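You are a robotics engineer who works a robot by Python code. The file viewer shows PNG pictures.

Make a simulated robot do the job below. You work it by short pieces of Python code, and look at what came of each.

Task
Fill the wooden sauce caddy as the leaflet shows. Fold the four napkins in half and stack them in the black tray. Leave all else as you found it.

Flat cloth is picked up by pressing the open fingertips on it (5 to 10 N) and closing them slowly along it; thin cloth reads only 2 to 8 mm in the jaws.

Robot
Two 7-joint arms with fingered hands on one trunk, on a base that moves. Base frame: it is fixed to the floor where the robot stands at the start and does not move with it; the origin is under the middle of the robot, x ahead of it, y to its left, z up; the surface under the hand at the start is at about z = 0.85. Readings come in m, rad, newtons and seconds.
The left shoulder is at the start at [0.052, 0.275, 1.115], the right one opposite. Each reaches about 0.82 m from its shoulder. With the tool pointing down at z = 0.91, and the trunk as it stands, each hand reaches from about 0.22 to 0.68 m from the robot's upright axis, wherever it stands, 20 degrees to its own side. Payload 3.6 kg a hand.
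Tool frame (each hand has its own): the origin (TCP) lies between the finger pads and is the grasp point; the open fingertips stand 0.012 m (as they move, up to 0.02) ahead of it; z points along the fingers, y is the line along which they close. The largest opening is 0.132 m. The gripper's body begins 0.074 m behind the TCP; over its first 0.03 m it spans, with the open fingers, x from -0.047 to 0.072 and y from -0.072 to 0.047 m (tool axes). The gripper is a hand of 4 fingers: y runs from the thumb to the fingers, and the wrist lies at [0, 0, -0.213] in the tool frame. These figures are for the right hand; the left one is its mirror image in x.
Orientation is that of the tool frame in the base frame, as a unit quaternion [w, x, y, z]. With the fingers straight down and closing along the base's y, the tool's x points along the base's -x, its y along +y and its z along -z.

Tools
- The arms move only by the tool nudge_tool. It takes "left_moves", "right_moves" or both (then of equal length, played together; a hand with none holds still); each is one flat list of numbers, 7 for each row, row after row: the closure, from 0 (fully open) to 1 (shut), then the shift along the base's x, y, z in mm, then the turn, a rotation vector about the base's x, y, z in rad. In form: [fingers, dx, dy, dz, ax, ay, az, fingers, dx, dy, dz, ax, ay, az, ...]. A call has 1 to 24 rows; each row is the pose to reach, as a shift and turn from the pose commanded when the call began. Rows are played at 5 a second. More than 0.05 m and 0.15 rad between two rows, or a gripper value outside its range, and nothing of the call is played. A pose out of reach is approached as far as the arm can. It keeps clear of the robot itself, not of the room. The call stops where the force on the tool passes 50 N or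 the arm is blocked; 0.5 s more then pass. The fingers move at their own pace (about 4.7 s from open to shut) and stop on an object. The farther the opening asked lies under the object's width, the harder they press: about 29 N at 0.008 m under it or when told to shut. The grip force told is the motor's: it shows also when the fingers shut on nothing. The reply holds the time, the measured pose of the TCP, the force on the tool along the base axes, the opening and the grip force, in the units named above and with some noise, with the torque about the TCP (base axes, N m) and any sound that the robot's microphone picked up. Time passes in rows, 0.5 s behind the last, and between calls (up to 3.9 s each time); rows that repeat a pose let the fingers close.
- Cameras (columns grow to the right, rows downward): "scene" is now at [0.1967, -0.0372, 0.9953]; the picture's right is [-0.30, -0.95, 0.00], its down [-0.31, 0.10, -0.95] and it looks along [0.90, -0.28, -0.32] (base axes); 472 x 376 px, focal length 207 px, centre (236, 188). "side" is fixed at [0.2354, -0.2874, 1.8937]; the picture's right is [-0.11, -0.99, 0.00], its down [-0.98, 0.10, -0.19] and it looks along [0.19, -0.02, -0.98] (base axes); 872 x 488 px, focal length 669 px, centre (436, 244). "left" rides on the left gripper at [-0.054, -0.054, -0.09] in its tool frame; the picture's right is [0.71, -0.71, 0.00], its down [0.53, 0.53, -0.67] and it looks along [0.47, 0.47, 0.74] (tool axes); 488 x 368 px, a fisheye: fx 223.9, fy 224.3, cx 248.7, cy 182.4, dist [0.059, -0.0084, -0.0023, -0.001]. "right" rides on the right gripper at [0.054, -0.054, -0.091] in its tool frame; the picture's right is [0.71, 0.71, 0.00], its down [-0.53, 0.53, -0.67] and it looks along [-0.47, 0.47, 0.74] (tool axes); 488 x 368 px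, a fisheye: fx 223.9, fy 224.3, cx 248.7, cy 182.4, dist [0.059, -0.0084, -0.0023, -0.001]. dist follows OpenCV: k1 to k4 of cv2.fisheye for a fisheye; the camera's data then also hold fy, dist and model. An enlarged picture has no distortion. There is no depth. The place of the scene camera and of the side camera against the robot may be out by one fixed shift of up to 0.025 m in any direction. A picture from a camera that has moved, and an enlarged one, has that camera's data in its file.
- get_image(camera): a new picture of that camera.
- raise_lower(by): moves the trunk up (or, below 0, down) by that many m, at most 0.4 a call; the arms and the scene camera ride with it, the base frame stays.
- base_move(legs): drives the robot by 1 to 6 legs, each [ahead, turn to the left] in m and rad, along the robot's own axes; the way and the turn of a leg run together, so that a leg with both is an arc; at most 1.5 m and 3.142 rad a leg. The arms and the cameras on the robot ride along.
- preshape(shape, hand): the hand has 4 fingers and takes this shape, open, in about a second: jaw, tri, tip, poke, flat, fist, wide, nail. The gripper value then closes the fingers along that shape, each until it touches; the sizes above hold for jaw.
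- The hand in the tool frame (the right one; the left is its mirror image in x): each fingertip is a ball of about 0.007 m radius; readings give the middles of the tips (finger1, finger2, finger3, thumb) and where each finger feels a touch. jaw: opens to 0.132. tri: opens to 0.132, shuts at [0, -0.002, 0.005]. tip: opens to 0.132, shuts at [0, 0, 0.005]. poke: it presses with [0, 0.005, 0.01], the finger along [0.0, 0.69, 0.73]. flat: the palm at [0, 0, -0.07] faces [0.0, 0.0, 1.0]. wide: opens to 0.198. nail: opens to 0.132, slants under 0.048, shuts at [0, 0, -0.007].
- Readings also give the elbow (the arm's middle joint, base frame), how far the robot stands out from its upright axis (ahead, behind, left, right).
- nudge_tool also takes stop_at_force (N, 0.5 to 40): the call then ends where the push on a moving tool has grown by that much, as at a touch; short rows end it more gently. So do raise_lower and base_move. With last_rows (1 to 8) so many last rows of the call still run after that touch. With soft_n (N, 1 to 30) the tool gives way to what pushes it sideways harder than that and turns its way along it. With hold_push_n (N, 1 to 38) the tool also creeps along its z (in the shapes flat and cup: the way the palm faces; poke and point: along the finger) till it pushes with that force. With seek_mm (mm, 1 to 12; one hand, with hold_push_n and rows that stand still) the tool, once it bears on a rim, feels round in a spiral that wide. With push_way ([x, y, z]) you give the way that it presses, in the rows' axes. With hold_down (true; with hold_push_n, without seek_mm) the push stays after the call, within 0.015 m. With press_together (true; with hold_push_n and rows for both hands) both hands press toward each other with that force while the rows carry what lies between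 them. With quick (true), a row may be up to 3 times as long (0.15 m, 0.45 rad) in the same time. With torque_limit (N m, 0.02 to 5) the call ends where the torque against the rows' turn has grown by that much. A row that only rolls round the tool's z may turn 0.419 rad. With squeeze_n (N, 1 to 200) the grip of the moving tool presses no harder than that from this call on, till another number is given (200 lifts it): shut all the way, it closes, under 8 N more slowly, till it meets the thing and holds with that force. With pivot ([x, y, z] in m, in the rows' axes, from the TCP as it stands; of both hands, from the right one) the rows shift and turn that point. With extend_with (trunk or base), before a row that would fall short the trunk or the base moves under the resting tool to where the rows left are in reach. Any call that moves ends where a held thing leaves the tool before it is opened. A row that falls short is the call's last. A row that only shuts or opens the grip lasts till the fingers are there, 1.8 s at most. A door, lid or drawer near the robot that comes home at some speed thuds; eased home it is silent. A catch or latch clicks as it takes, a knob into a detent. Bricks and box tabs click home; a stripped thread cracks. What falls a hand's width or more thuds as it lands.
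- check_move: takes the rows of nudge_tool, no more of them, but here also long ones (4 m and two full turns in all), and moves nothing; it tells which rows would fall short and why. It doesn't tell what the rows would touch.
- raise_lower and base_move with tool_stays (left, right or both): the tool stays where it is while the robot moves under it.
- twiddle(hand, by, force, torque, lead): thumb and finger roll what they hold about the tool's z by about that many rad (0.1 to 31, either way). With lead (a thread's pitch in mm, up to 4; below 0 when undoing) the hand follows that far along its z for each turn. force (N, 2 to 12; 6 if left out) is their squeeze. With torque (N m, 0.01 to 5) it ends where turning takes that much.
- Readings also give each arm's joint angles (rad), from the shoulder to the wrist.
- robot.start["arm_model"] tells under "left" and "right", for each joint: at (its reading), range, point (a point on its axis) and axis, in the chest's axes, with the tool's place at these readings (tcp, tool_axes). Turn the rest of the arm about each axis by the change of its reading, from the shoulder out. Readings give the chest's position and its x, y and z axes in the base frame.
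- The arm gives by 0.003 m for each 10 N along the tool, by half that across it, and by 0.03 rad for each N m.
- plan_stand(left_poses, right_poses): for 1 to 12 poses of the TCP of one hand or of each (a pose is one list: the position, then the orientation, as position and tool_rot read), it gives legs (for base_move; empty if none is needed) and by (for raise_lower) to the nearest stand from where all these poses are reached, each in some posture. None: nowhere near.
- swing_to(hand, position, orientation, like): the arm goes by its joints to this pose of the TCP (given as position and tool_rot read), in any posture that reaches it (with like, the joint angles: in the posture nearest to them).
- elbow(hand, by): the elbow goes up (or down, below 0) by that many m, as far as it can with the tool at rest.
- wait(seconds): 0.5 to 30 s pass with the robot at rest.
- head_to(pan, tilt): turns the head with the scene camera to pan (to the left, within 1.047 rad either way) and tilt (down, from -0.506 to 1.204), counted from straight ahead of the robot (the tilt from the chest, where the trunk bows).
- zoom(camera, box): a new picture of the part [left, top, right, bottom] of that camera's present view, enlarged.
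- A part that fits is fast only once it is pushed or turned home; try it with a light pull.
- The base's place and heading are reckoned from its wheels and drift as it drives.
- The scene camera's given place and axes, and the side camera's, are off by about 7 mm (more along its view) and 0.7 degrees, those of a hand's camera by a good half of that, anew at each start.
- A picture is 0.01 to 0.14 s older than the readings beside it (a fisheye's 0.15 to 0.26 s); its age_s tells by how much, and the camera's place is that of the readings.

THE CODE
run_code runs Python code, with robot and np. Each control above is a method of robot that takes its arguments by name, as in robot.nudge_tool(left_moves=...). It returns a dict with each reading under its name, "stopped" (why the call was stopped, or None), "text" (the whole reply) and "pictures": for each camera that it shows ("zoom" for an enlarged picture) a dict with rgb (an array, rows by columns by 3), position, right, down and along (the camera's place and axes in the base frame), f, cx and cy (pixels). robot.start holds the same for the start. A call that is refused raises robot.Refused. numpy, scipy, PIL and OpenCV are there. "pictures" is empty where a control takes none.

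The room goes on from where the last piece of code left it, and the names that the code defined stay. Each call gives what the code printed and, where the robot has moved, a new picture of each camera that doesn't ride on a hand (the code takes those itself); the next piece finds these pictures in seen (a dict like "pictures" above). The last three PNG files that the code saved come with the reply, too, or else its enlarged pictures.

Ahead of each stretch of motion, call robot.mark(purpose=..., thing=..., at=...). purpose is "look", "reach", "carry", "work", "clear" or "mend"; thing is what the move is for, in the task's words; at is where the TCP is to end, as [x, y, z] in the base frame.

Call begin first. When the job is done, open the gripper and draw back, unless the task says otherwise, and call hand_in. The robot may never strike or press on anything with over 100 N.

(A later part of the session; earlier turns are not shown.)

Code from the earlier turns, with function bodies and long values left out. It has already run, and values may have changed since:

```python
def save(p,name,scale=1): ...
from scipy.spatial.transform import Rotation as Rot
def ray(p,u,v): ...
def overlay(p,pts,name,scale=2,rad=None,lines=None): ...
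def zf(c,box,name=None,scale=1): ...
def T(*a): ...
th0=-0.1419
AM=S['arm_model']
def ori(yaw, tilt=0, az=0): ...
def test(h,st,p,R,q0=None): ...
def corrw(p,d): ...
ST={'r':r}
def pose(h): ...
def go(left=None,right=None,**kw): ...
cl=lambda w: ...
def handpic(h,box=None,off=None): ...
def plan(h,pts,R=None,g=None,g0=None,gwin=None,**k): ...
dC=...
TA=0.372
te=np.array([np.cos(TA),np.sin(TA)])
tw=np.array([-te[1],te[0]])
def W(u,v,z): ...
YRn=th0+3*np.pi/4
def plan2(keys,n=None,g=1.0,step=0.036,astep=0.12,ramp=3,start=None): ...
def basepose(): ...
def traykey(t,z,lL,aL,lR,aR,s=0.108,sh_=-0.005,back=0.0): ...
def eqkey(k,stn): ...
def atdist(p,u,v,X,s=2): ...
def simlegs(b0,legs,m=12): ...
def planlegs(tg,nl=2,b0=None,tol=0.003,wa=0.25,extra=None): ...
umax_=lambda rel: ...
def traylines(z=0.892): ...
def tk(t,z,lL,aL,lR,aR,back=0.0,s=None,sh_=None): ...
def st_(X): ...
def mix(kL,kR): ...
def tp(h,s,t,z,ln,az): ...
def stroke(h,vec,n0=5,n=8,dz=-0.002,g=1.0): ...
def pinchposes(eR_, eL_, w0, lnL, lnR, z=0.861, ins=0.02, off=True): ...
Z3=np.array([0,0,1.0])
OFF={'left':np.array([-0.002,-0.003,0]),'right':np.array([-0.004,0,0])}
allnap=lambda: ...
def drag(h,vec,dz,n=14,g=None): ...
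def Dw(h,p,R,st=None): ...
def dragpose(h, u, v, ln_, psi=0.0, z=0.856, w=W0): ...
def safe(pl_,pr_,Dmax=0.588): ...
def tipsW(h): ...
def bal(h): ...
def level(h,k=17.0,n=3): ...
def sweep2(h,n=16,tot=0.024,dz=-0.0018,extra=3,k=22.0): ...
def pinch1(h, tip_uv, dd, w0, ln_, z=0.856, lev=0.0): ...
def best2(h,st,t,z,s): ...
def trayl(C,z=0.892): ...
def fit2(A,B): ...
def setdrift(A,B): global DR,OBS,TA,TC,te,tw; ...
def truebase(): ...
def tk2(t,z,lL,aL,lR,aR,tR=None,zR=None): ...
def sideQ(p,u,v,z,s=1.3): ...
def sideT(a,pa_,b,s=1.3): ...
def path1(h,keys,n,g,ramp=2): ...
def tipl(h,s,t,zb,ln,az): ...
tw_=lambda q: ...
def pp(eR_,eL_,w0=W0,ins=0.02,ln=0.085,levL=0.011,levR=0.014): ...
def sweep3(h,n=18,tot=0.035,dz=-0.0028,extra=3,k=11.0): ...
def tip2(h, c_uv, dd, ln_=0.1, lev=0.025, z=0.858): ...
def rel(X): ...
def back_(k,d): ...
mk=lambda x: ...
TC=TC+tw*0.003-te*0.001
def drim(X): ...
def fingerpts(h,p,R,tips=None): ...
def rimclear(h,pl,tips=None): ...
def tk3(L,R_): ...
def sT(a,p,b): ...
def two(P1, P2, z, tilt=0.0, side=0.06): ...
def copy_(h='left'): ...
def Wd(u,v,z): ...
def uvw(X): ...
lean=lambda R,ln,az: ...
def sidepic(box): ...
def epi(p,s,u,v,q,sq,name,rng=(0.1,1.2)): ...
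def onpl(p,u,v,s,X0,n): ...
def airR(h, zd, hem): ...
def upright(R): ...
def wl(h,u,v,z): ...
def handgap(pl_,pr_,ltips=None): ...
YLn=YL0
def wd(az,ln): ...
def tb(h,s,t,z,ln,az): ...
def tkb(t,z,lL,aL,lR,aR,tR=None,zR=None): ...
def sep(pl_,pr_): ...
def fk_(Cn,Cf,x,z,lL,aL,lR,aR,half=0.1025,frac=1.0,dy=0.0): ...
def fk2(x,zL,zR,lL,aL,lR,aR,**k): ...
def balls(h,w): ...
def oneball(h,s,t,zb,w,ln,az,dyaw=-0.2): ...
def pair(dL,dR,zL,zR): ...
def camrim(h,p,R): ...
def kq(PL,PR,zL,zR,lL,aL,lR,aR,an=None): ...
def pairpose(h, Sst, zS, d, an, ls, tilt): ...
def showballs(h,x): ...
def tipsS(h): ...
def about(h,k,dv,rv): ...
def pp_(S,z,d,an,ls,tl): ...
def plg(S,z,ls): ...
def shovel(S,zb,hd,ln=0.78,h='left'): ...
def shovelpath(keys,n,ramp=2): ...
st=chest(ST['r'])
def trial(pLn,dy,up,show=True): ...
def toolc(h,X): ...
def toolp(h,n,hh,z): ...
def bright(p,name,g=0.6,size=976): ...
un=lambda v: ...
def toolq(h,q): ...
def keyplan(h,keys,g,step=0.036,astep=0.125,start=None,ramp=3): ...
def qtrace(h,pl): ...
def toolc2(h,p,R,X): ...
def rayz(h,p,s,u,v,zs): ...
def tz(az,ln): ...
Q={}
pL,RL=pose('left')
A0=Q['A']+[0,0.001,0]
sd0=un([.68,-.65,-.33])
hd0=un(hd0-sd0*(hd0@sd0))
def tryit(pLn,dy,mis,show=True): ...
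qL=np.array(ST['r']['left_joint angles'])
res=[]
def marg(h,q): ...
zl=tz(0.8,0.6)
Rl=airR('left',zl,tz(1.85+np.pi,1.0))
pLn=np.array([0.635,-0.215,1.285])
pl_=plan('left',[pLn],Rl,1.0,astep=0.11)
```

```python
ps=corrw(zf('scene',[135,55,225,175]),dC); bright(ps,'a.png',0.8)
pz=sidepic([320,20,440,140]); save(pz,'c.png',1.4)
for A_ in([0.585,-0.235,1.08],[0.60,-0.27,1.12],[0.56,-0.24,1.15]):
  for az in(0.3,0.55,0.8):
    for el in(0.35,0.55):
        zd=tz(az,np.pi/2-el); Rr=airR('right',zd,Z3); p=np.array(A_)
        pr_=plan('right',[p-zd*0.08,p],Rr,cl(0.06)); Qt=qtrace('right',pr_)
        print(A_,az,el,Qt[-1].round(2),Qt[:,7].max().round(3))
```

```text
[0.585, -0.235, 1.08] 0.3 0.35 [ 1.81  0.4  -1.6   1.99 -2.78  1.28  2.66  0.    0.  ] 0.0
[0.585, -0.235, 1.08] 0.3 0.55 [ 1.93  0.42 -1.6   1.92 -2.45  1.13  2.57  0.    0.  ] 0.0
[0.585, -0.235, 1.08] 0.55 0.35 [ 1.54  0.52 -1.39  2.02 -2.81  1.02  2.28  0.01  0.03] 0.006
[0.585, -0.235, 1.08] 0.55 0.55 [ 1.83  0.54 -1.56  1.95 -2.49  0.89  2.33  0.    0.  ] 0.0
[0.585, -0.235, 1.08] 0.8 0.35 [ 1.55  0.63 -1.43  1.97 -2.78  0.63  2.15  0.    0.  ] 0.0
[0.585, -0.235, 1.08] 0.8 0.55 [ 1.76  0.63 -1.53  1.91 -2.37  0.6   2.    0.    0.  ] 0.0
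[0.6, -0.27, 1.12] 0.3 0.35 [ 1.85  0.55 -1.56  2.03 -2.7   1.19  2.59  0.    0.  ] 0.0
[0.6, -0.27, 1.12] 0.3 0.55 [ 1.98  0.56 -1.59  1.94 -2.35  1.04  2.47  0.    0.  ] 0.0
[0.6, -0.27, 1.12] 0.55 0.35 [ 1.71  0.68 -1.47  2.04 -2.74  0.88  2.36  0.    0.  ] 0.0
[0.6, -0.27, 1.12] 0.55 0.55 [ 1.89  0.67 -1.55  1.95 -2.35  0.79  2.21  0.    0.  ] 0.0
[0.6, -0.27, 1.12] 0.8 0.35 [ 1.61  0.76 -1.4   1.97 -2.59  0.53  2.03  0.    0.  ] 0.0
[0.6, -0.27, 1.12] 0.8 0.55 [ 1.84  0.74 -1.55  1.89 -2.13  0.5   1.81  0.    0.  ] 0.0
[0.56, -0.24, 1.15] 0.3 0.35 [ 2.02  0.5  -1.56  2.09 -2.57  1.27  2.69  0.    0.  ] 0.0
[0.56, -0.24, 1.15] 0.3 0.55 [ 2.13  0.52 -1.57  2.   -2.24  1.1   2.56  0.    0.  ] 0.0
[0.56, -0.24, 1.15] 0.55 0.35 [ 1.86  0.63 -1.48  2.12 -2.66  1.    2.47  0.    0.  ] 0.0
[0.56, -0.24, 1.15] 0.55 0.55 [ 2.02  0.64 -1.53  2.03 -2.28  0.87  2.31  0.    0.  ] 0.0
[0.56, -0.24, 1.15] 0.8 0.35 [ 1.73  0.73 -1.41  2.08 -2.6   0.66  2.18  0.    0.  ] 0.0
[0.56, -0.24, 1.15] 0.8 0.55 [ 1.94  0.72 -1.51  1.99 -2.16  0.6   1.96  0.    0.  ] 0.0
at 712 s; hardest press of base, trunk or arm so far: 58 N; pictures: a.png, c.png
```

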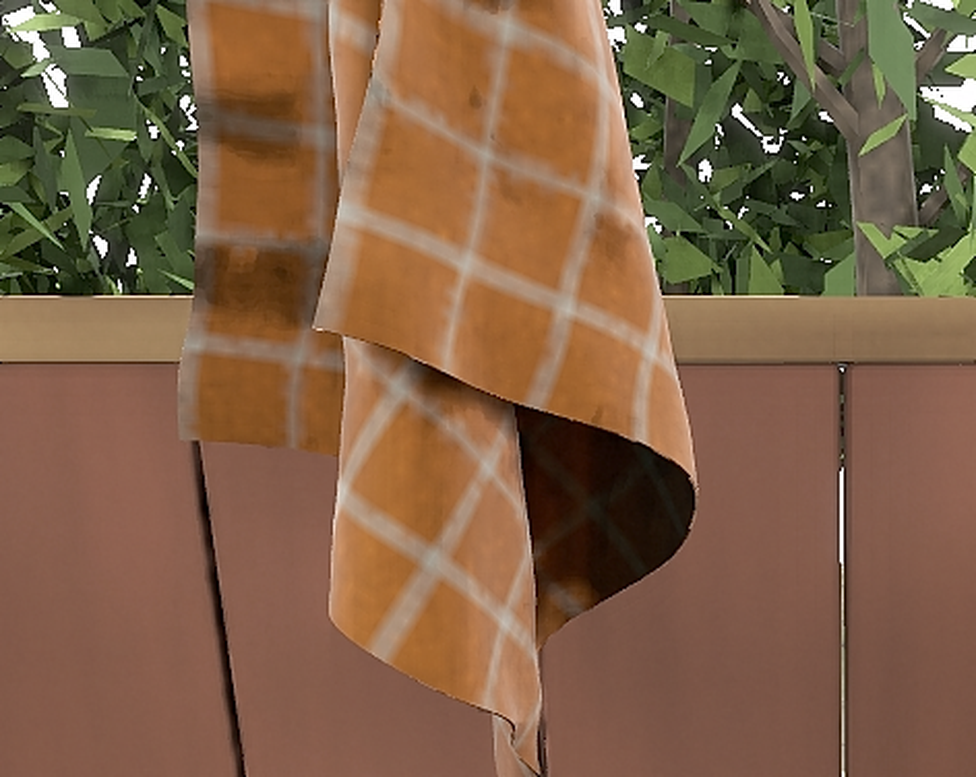

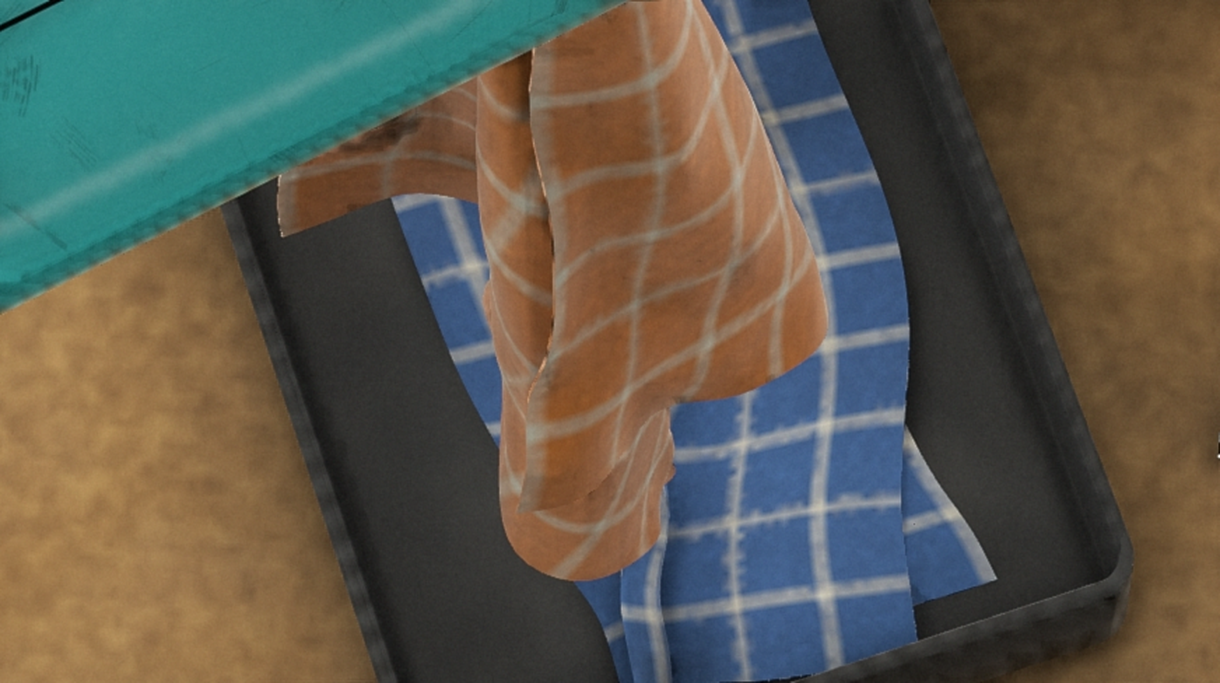

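```python
az=1.08; Rl=airR('left',tz(az,0.66),tz(az,0.66-np.pi/2)); pLn=np.array([0.635,-0.21,1.275])
Rz=Rot.from_rotvec([0,0,az-0.6]); Ae=pLn+Rz.apply(A0-pL); print(Ae,Rz.apply(sd0),Rz.apply(hd0))
pl_=plan('left',[pLn],Rl,1.0,astep=0.11); n=len(pl_)+3
zd=tz(0.35,np.pi/2-0.45); Rr=airR('right',zd,np.array([0.4,0,1])); pw=Ae+[-0.075,-0.06,0.06]
pr_=plan('right',[pw],Rr,cl(0.06),n=n); pl_+=[pl_[-1]]*3
print(n,qtrace('left',pl_)[-1].round(2),qtrace('right',pr_)[-1].round(2),handgap(pl_,pr_).min(),(pw-zd*.213).round(2))
if safe(pl_,pr_):
    robot.mark(purpose='reach',thing='corner of the orange napkin',at=list(Ae))
    go(pl_,pr_)
    pl=handpic('left',[300,40,440,180]); save(pl,'a.png',2)
    pr=handpic('right'); save(pr,'b.png',2)
    ps=corrw(zf('scene',[100,0,330,200]),dC); save(ps,'c.png',2)
```

```text
[ 0.5542 -0.2287  1.0682] [ 0.9061 -0.2634 -0.331 ] [ 0.3362 -0.0265  0.9414]
12 [ 2.36  0.43 -1.89  0.98 -1.22  1.96 -0.32  0.    0.  ] [ 1.94  0.65 -1.48  2.44 -2.51  1.4   2.81  0.    0.  ] 0.148 [ 0.3  -0.35  1.22]
left Dmax 0.558 q2min 0.43 clear [0.296 0.261 0.377 0.324] g 1.0 1.0
right Dmax 0.304 q2min 0.65 clear [0.109 0.084 0.175 0.217] g 0.55 0.55
every row is in reach
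left t 714.3 pos [0.6355, -0.2097, 1.2739] zdir [ 0.287  0.542 -0.79 ] yaw 0.41 F [-0.2, 0.2, 0.2] w 0.0114 grip 24.7 q [2.429, 0.407, -2.049, 0.983, -1.082, 1.881, -0.361]
right t 714.3 pos [0.4798, -0.2885, 1.1282] zdir [ 0.844  0.314 -0.434] yaw 0.678 F [-0.3, 0.8, -0.7] w 0.0602 grip 0.1 q [1.866, 0.642, -1.407, 2.436, -2.51, 1.443, 2.747]
left joints allow a turn about the tool's z of: [2.618, -3.491]
right joints allow a turn about the tool's z of: [1.047, -6.283]
hardest press of base, trunk or arm so far: 58 N
stops so far: 2
at 715 s; hardest press of base, trunk or arm so far: 58 N; pictures: scene, side, a.png, b.png, c.png
```

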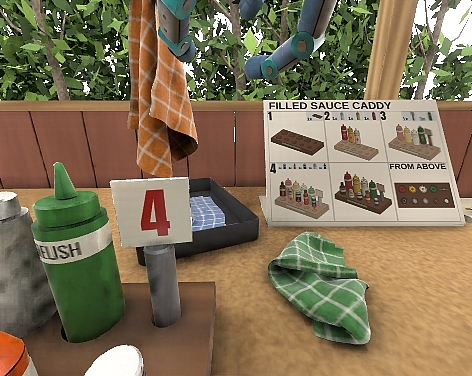

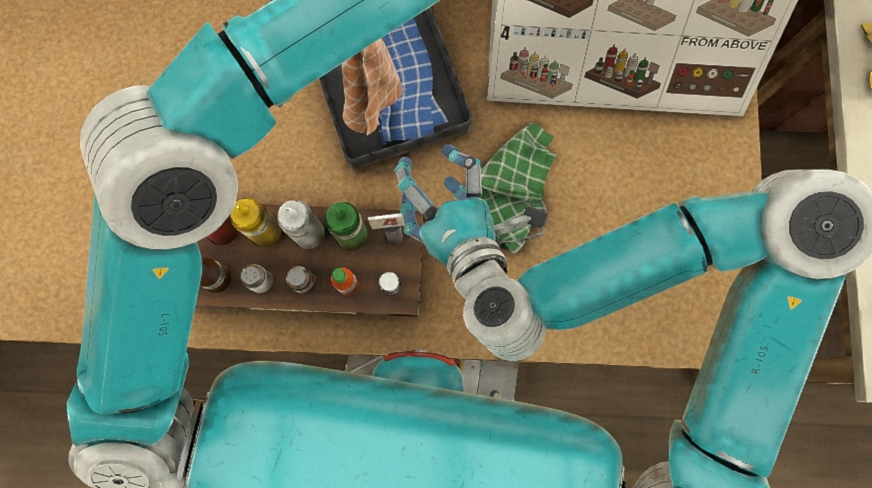

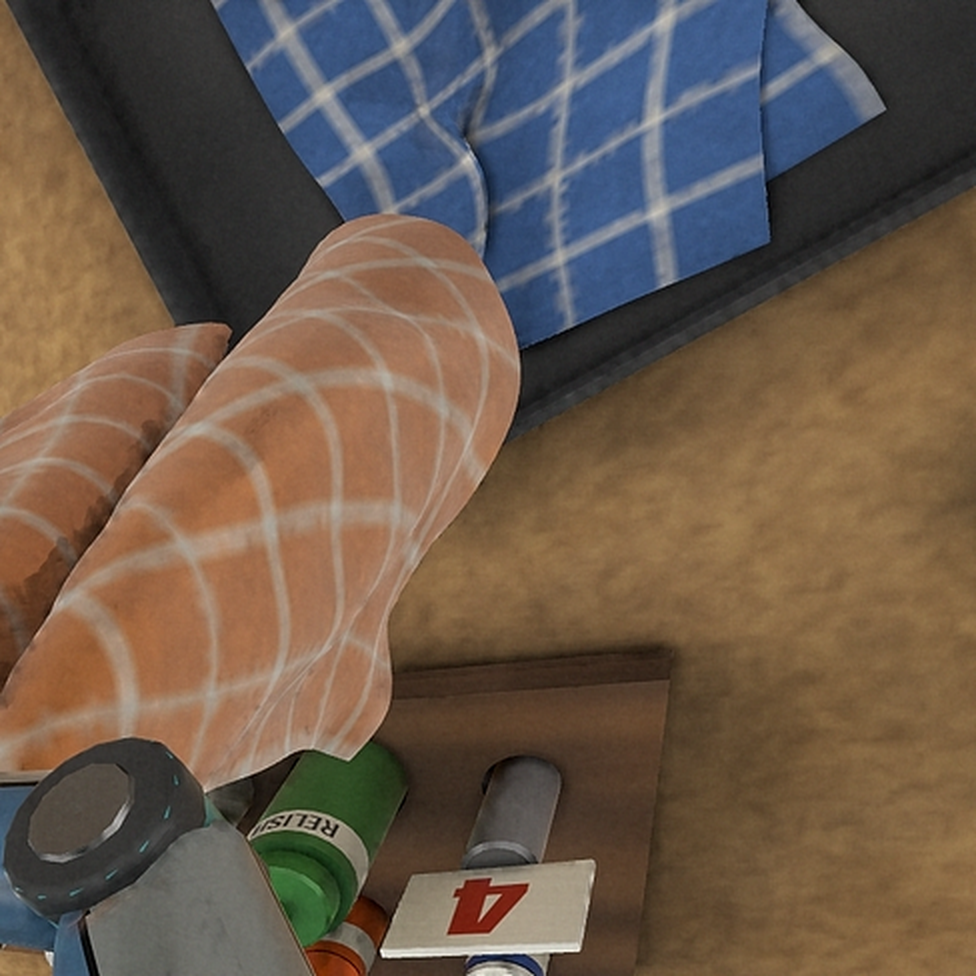

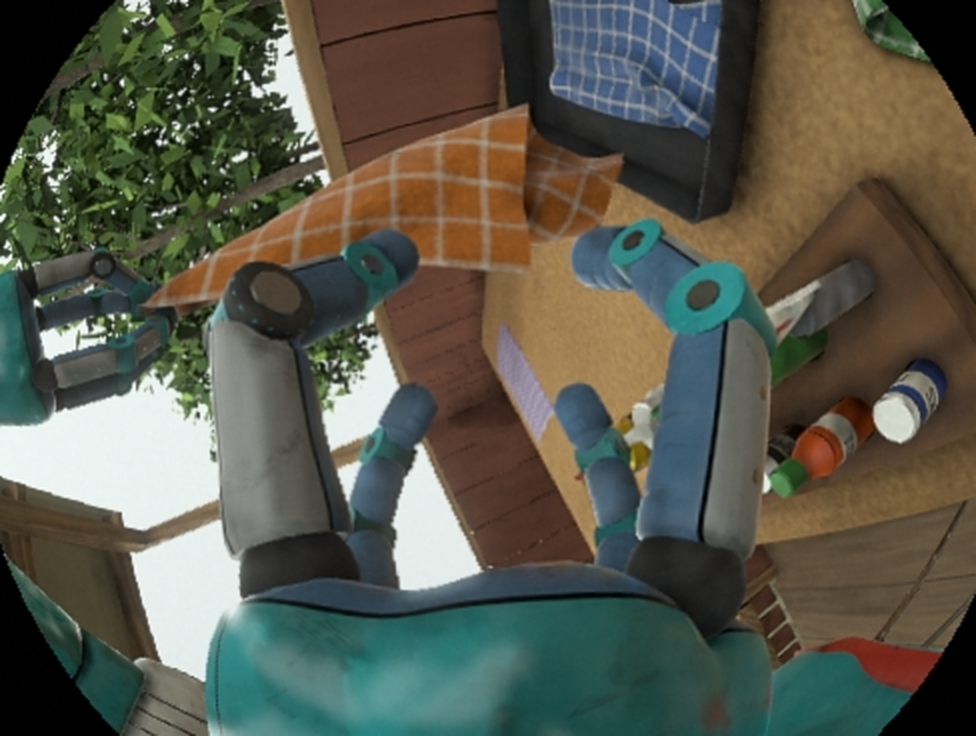

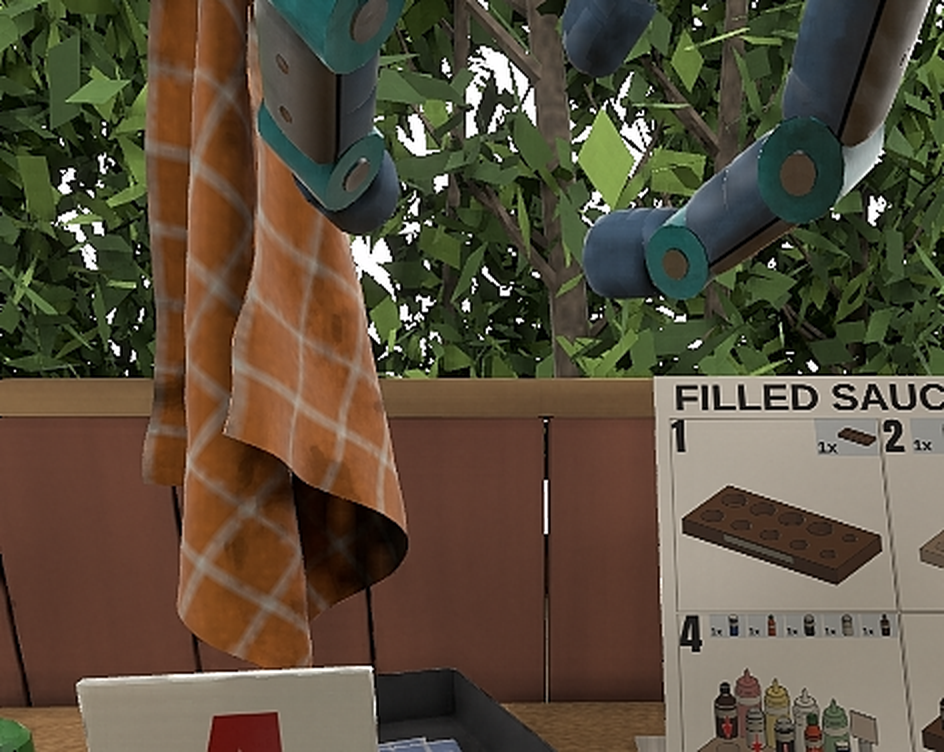

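```python
for k,a,b in(('A',(222,433),(528,269)),('h1',(232,368),(488,267)),('h2',(247,297),(443,265)),('s1',(292,470),(527,222)),('s2',(337,497),(525,185))):
    X,e=T((ps,2,*a),(pr,2,*b)); Q[k]=X; print(k,X.round(3),e,toolc('right',X))
print(T((pl,2,348,760),(pr,2,528,269)))
pz=sidepic([320,30,440,150]); Ls=[]
for u,v in((250,510),(190,470),(235,345),(178,600)):
    o,d=ray(ps,u/2,v/2); Ls.append(o+d*np.linspace(.25,.4,16)[:,None])
overlay(pz,list(Q.values())[:5]+list(np.vstack(Ls)),'a.png',1.4)
```

```text
A [ 0.559 -0.209  1.067] [0.7 0.7] [-0.043  0.016  0.122]
h1 [ 0.568 -0.212  1.086] [0.3 0.3] [-0.041 -0.006  0.12 ]
h2 [ 0.576 -0.217  1.108] [0.3 0.3] [-0.036 -0.029  0.116]
s1 [ 0.579 -0.225  1.057] [0.5 0.5] [-0.022  0.016  0.138]
s2 [ 0.597 -0.235  1.048] [1.5 1.5] [-0.006  0.016  0.154]
(array([ 0.555 , -0.2173,  1.0687]), array([1.4, 1.4]))
at 715 s; hardest press of base, trunk or arm so far: 58 N; pictures: a.png
```

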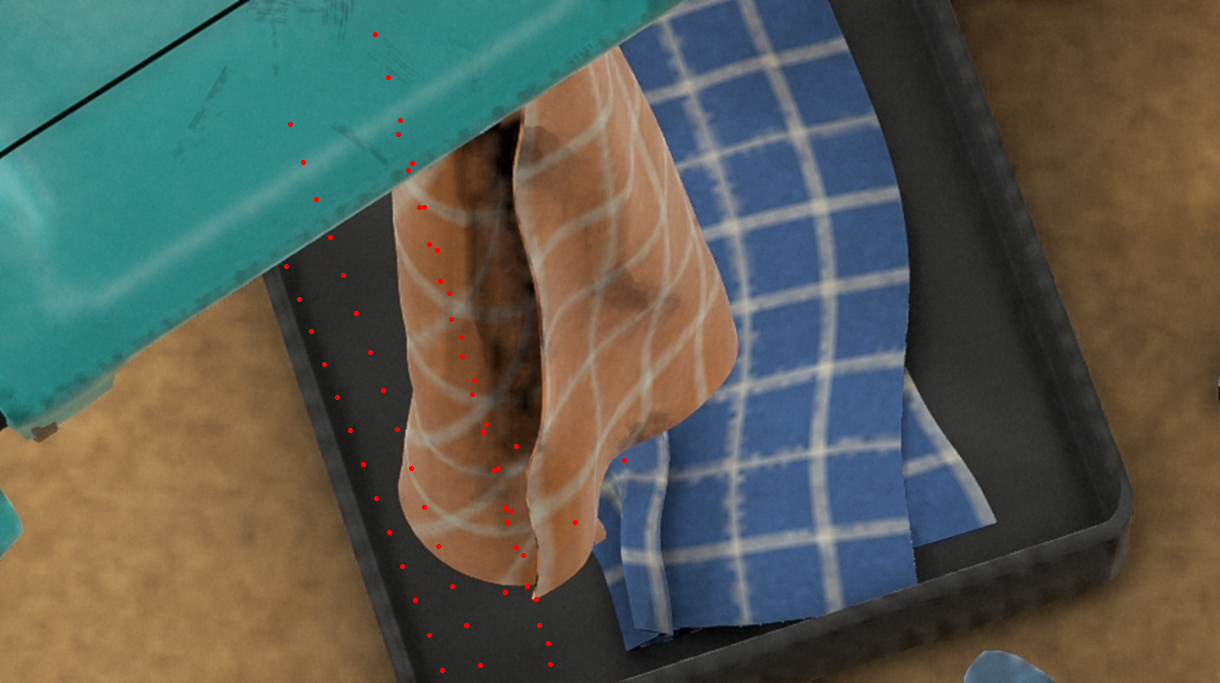

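```python
A1,e=T((pr,2,528,269),(pz,1.4,535,598),(pl,2,348,760)); print(A1.round(3),e,T((pr,2,528,269),(pz,1.4,535,598)))
sd=un(Q['s1']-Q['A']); hd=un(Q['h2']-Q['A']); hd=un(hd-sd*(hd@sd)); print(sd,hd)
Rr=Rot.from_rotvec(-hd*0.13)*pose('right')[1]
pg=A1+0.018*(sd+hd)-OFF['right']-Rr.apply([0,0,.005]); pre=pg-sd*0.055
pr_=plan('right',[pre+[-0.02,-0.008,0.01],pre],Rr,cl(0.052),step=0.03); fr=pr_+plan('right',[pg],Rr,cl(0.052),start=(pre,Rr))
print(qtrace('right',fr)[::2].round(2)); pr_old=pr
if safe(None,fr):
    go(None,pr_)
    pr=handpic('right',[170,60,330,220]); bright(pr,'a.png',0.8)
    pl=handpic('left',[300,60,440,200]); save(pl,'b.png',1.6)
    pz=sidepic([320,60,460,200]); save(pz,'c.png',1.2)
```

```text
[ 0.556 -0.217  1.069] [1.5 1.  1.6] (array([ 0.5556, -0.2158,  1.069 ]), array([0.9, 0.9]))
[ 0.7387 -0.5624 -0.3716] [ 0.3548 -0.1444  0.9237]
[[ 1.87  0.61 -1.41  2.4  -2.51  1.45  2.75  0.    0.  ]
 [ 1.9   0.43 -1.42  2.23 -2.48  1.5   2.76  0.    0.  ]
 [ 1.92  0.29 -1.45  2.03 -2.47  1.49  2.74  0.    0.  ]
 [ 1.88  0.32 -1.49  1.97 -2.51  1.41  2.71  0.    0.  ]]
right Dmax 0.385 q2min 0.28 clear [0.058 0.046 0.1   0.12 ] g 0.61 0.61
every row is in reach
right t 716.9 pos [0.5337, -0.2, 1.1013] zdir [ 0.867  0.189 -0.461] yaw 0.586 F [-0.5, 0.7, -0.8] w 0.0525 grip 0.0 q [1.857, 0.267, -1.408, 1.991, -2.499, 1.518, 2.681]
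right joints allow a turn about the tool's z of: [0.698, -2.793]
hardest press of base, trunk or arm so far: 58 N
stops so far: 2
at 717 s; hardest press of base, trunk or arm so far: 58 N; pictures: scene, side, a.png, b.png, c.png
```

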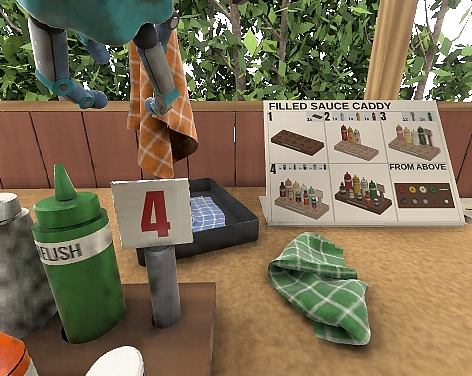

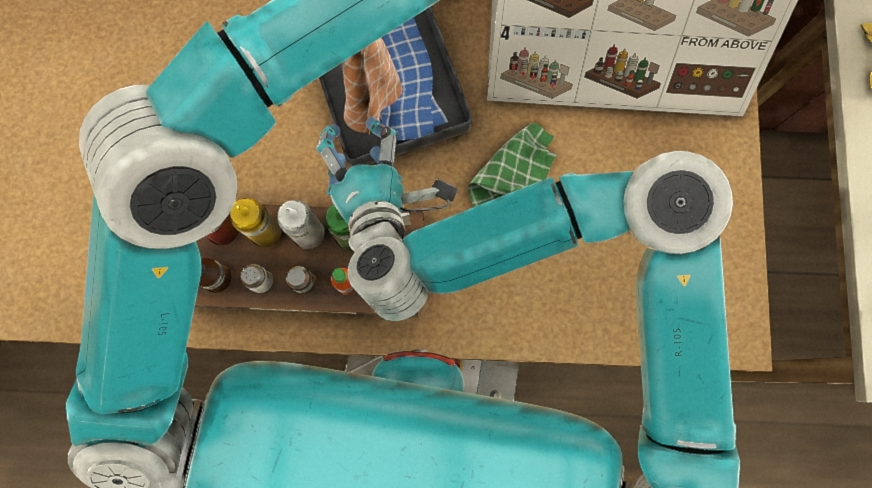

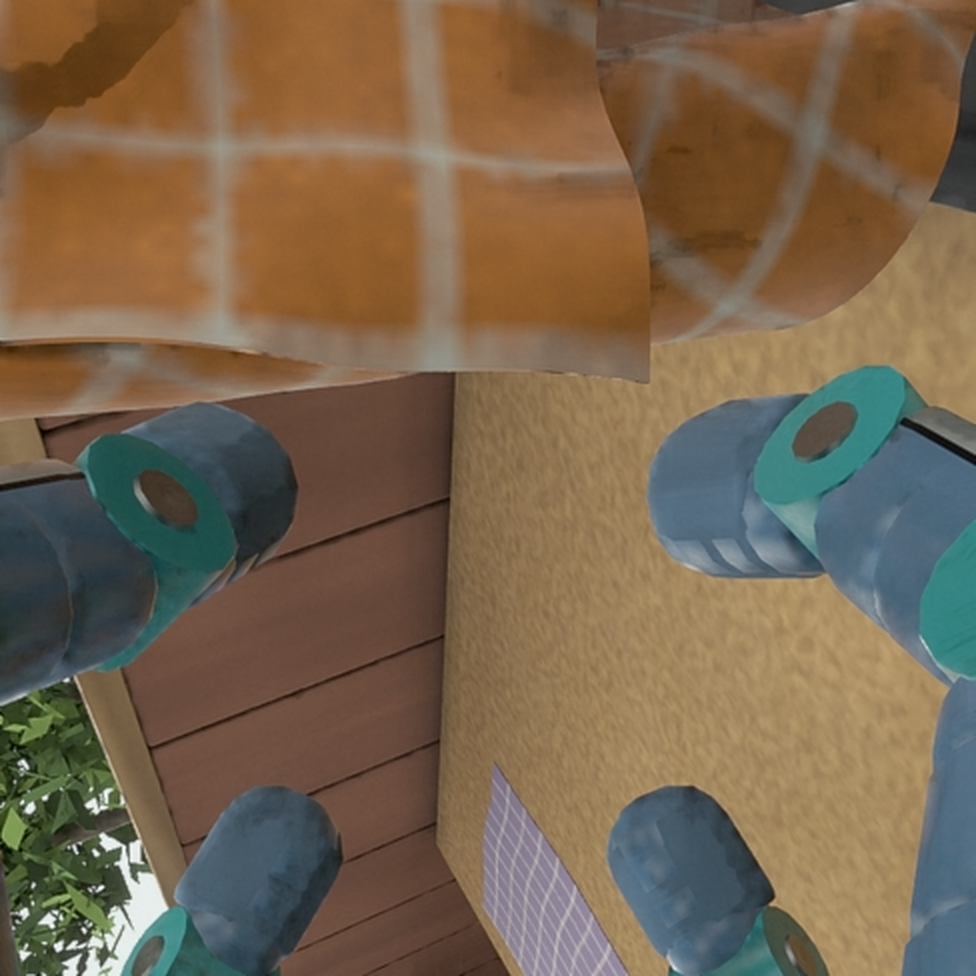

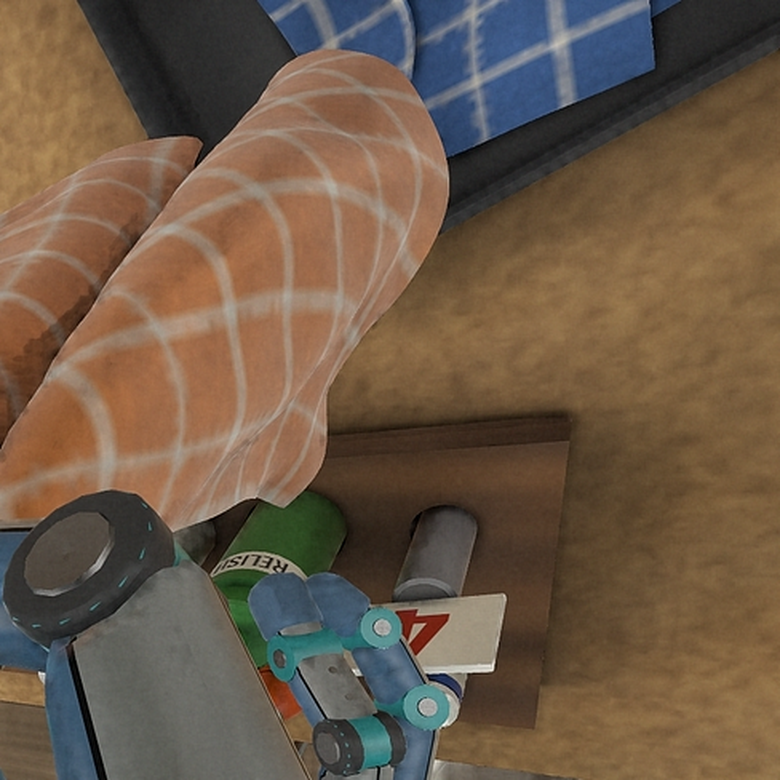

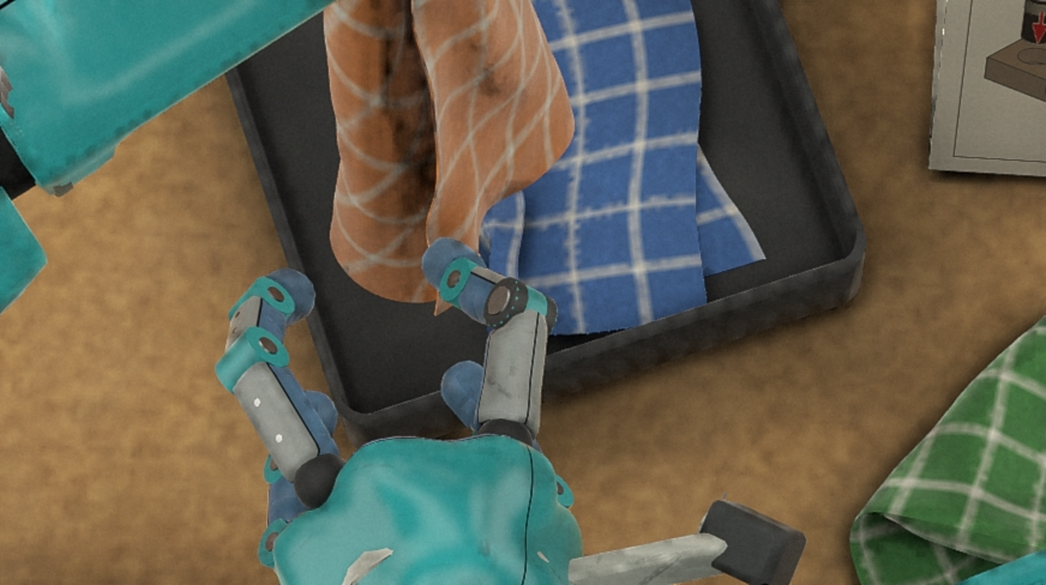

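```python
A2,e=T((pr,2,649,382),(pz,1.2,435,316),(pl,1.6,284,506)); print(A2.round(4),e,toolc('right',A2),toolc('right',A1),toolc('right',T((pr,2,649,382),(pr_old,2,528,269))[0]))
pg=A2+0.018*(sd+hd)-OFF['right']-Rr.apply([0,0,.005])
pr_=plan('right',[pg],Rr,cl(0.052),n=6); go(None,pr_)
pr=handpic('right',[170,60,330,220]); bright(pr,'a.png',0.8)
pz=sidepic([320,40,460,180]); save(pz,'c.png',1.2)
```

```text
[ 0.5564 -0.2158  1.0669] [1.9 2.9 1.8] [0.023 0.018 0.036] [0.023 0.017 0.034] [0.022 0.018 0.033]
right t 718.3 pos [0.5764, -0.2292, 1.0792] zdir [ 0.867  0.191 -0.461] yaw 0.587 F [-0.5, 0.9, -0.6] w 0.0525 grip 0.1 q [1.792, 0.349, -1.478, 1.944, -2.573, 1.379, 2.639]
right joints allow a turn about the tool's z of: [0.873, -2.443]
hardest press of base, trunk or arm so far: 58 N
stops so far: 2
at 718 s; hardest press of base, trunk or arm so far: 58 N; pictures: scene, side, a.png, c.png
```

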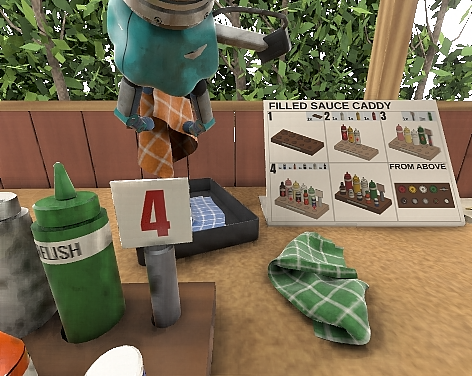

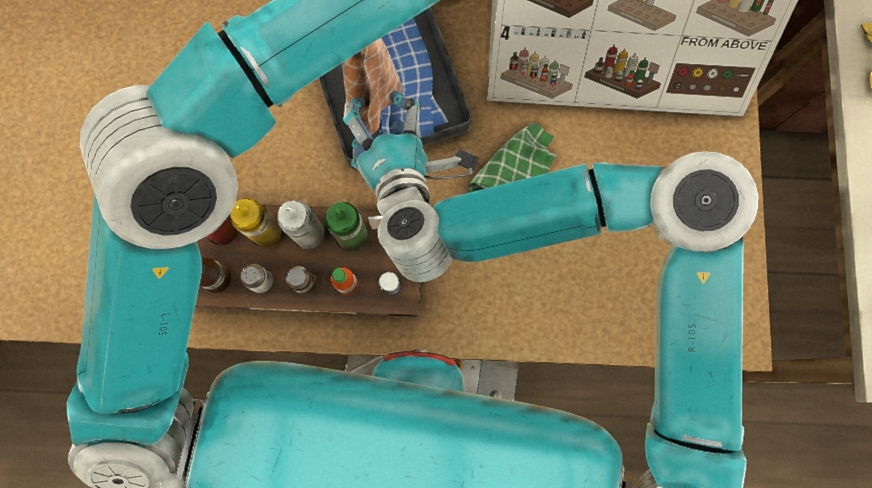

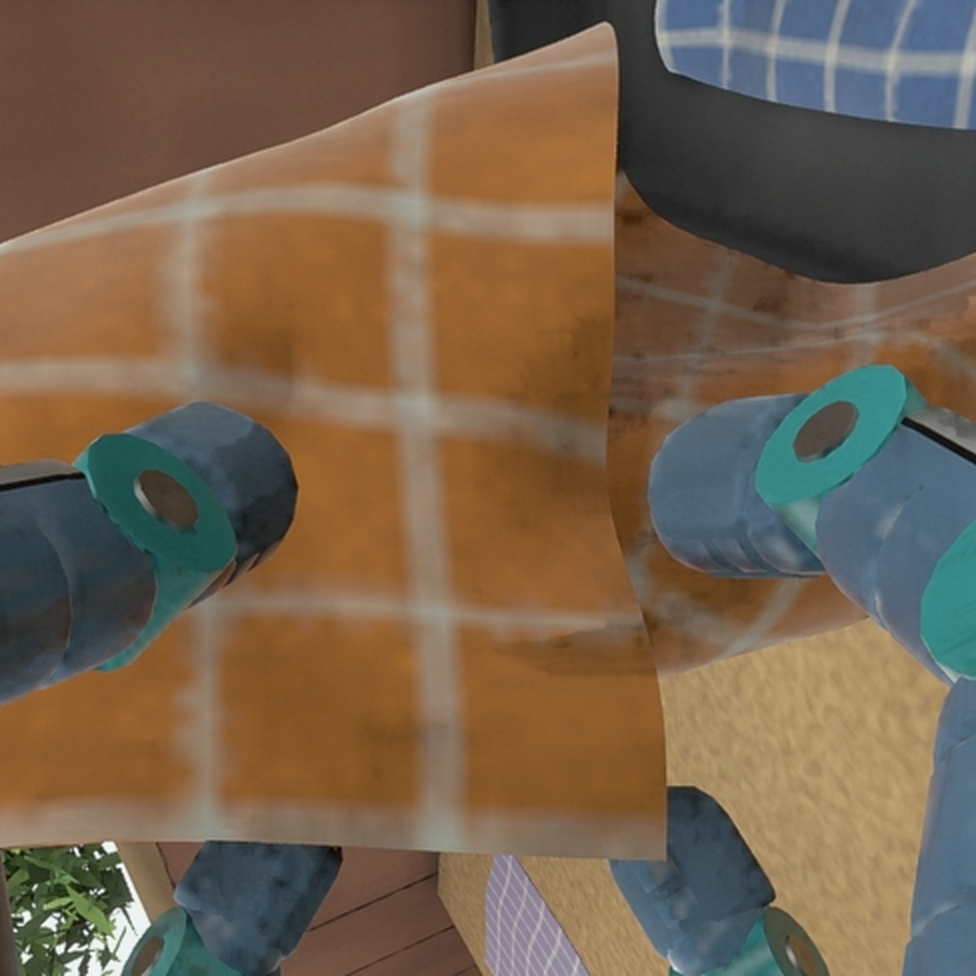

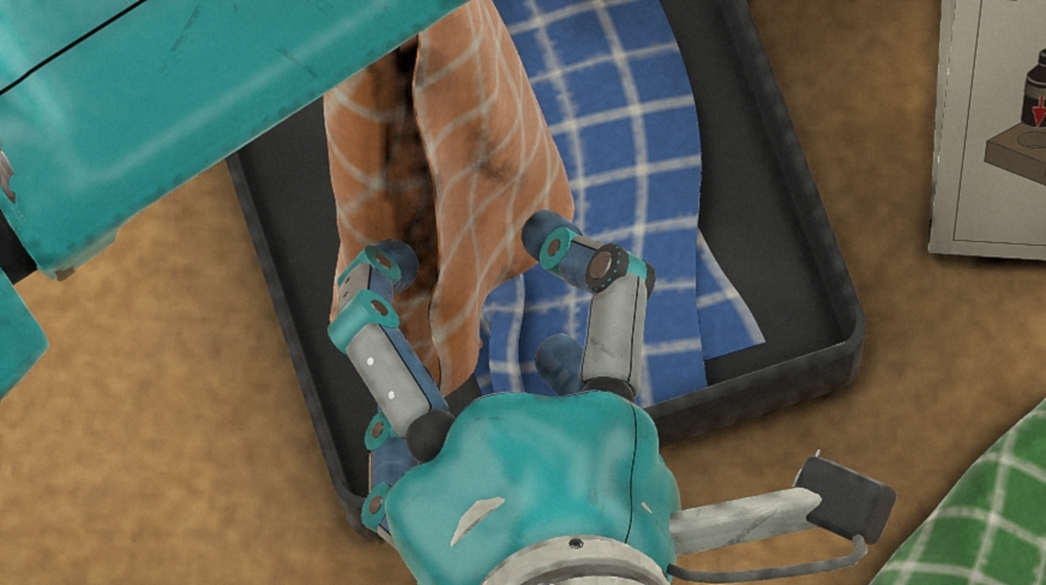

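```python
t_=toolp('right',0.0,0.0,0.002); R_=pose('right')[1]
go(None,[(g,t_,R_) for g in(0.7,0.8,0.9,1,1,1,1,1,1)],squeeze_n=25)
pr=handpic('right',[170,60,330,220]); bright(pr,'a.png',0.8)
print(ST['r']['right_fingertips'],ST['r']['left_fingertips'])
```

```text
right t 721.4 pos [0.5777, -0.2294, 1.0786] zdir [ 0.866  0.194 -0.461] yaw 0.59 F [-0.4, 0.8, -0.6] w 0.0144 grip 25.6 q [1.789, 0.349, -1.478, 1.941, -2.574, 1.375, 2.635]
right joints allow a turn about the tool's z of: [0.873, -2.269]
hardest press of base, trunk or arm so far: 58 N
stops so far: 2
[[0.0078, -0.0005, 0.0014], [0.0002, 0.0081, 0.0018], [-0.0065, 0.0009, 0.0022], [0.0006, -0.0078, 0.0017]] [[-0.008, 0.0, 0.0025], [-0.0005, 0.0062, 0.0017], [0.005, 0.0002, 0.0012], [-0.0006, -0.0071, 0.0031]]
at 721 s; hardest press of base, trunk or arm so far: 58 N; pictures: scene, side, a.png
```

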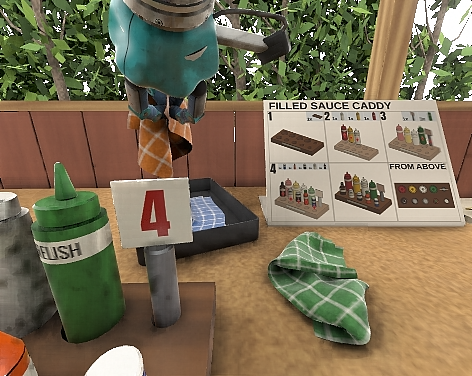

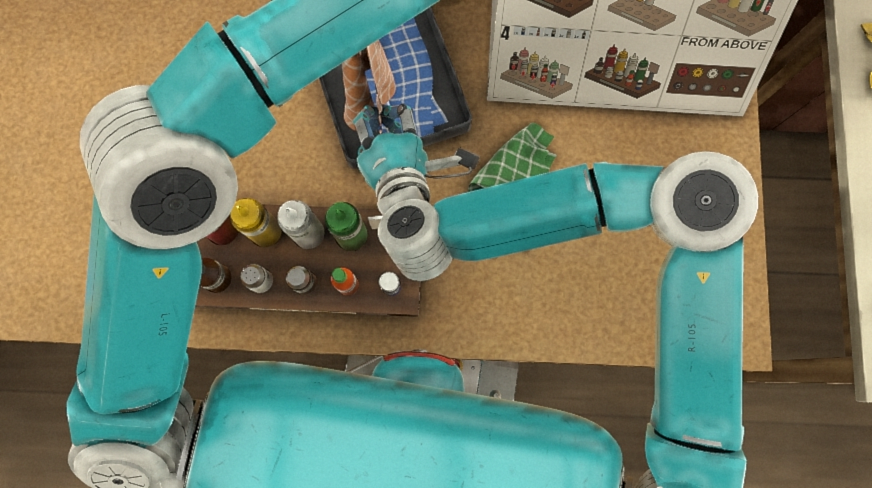

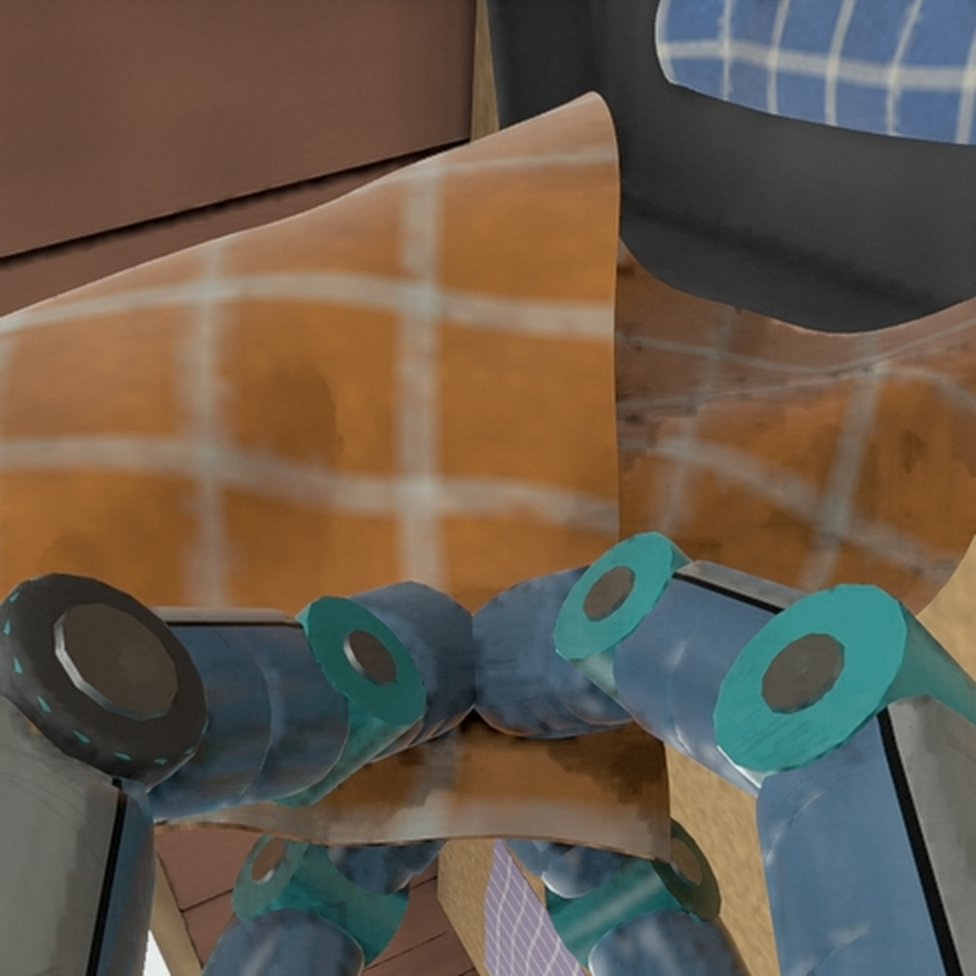

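```python
BZ={'left':0.002,'right':0.002}
def tb(h,s,t,z,ln,az):
    p,R=tp(h,s,t,z,ln,az); return p-R.apply([0,0,BZ[h]]),R
def sep(pl_,pr_): return np.round([np.linalg.norm(a[1]+a[2].apply([0,0,BZ['left']])+OFF['left']-b[1]-b[2].apply([0,0,BZ['right']])-OFF['right']) for a,b in zip(pl_,pr_)],3)
def fk_(Cn,Cf,x,z,lL,aL,lR,aR,half=0.1025,frac=1.0,dy=0.0):
    Cn=np.array(Cn); Cf=np.array(Cf); c=(Cn+Cf)/2; an=np.arctan2(*(Cf-Cn)[::-1]); e=np.array([np.cos(an),np.sin(an)]); nn=np.array([-e[1],e[0]])
    m=c+nn*x+e*dy; e2=np.array([np.cos(an*frac),np.sin(an*frac)]); out=()
    for h,sg,ln,az in(('left',1,lL,aL),('right',-1,lR,aR)):
        q=m+sg*half*e2; c_=TC+te*q[0]+tw*q[1]; R=ori((YLn if h=='left' else YRn)+TA-np.pi/2+an*frac,ln,th0+az)
        out+=(W(c_[0],c_[1],z)-OFF[h]-R.apply([0,0,BZ[h]]),R)
    return out
kA=tb('left',0.0,0.045,1.25,0.5,0.6)+tb('right',-0.172,0.035,1.16,0.8,0.8)
kB=tkb(0.058,1.145,0.38,-0.05,0.62,1.2)
print(st_(pose('left')[0]),st_(pose('right')[0]))
pl_,pr_=plan2([kA,kB],step=0.028,astep=0.1); print(len(pl_),sep(pl_,pr_),handgap(pl_,pr_).min(),qtrace('left',pl_)[-1].round(2),qtrace('right',pr_)[-1].round(2)); ok=safe(pl_,pr_)
```

```text
[-0.1185  0.0451] [-0.1791  0.0429]
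16 [0.203 0.202 0.2   0.198 0.196 0.195 0.194 0.194 0.194 0.195 0.196 0.198 0.2   0.202 0.204 0.205] 0.106 [ 1.96  0.73 -1.84  0.82 -1.14  1.26 -1.42  0.    0.  ] [ 1.83  0.31 -1.18  1.14 -1.37  1.12  1.51  0.    0.  ]
left Dmax 0.574 q2min 0.41 clear [0.296 0.262 0.377 0.234] g 1.0 1.0
right Dmax 0.537 q2min 0.31 clear [0.06  0.058 0.106 0.12 ] g 1.0 1.0
every row is in reach
at 721 s; hardest press of base, trunk or arm so far: 58 N; pictures: scene, side
```

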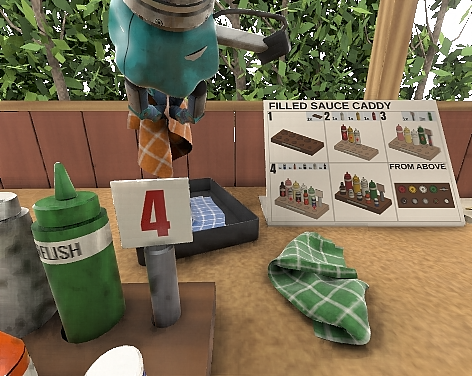

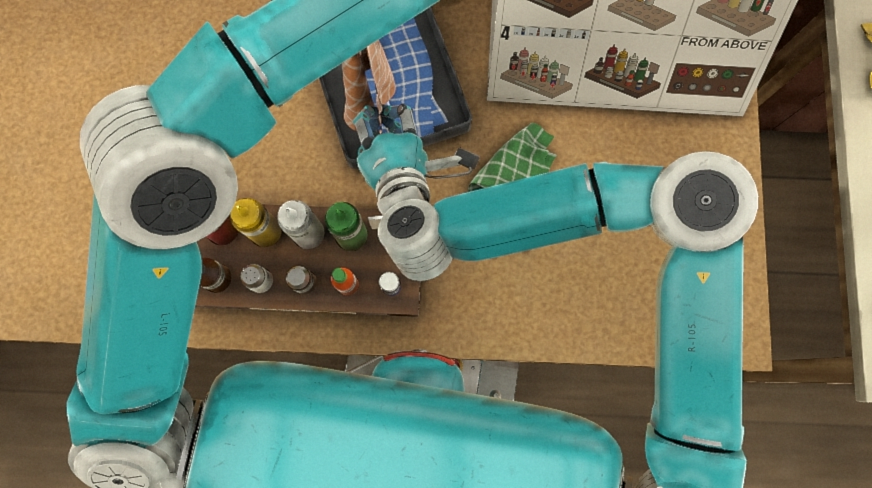

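```python
robot.mark(purpose='carry',thing='orange napkin',at=list(kB[2]))
go(pl_+[pl_[-1]]*2,pr_+[pr_[-1]]*2)
pl=handpic('left'); save(pl,'a.png',2)
pr=handpic('right'); save(pr,'b.png',2)
ps=corrw(zf('scene',[80,40,300,260]),dC); save(ps,'c.png',2)
```

```text
left t 725.2 pos [0.8258, -0.1367, 1.1469] zdir [ 0.363 -0.07  -0.929] yaw -0.475 F [-1.3, -0.1, 0.6] w 0.011 grip 24.6 q [1.951, 0.735, -1.806, 0.824, -1.168, 1.274, -1.415]
right t 725.2 pos [0.6314, -0.1989, 1.146] zdir [ 0.288  0.505 -0.814] yaw 1.066 F [0.1, 0.1, -1.0] w 0.0144 grip 25.3 q [1.82, 0.302, -1.148, 1.147, -1.401, 1.141, 1.525]
left joints allow a turn about the tool's z of: [1.571, -4.538]
right joints allow a turn about the tool's z of: [1.571, -4.538]
hardest press of base, trunk or arm so far: 58 N
stops so far: 2
at 726 s; hardest press of base, trunk or arm so far: 58 N; pictures: scene, side, a.png, b.png, c.png
```

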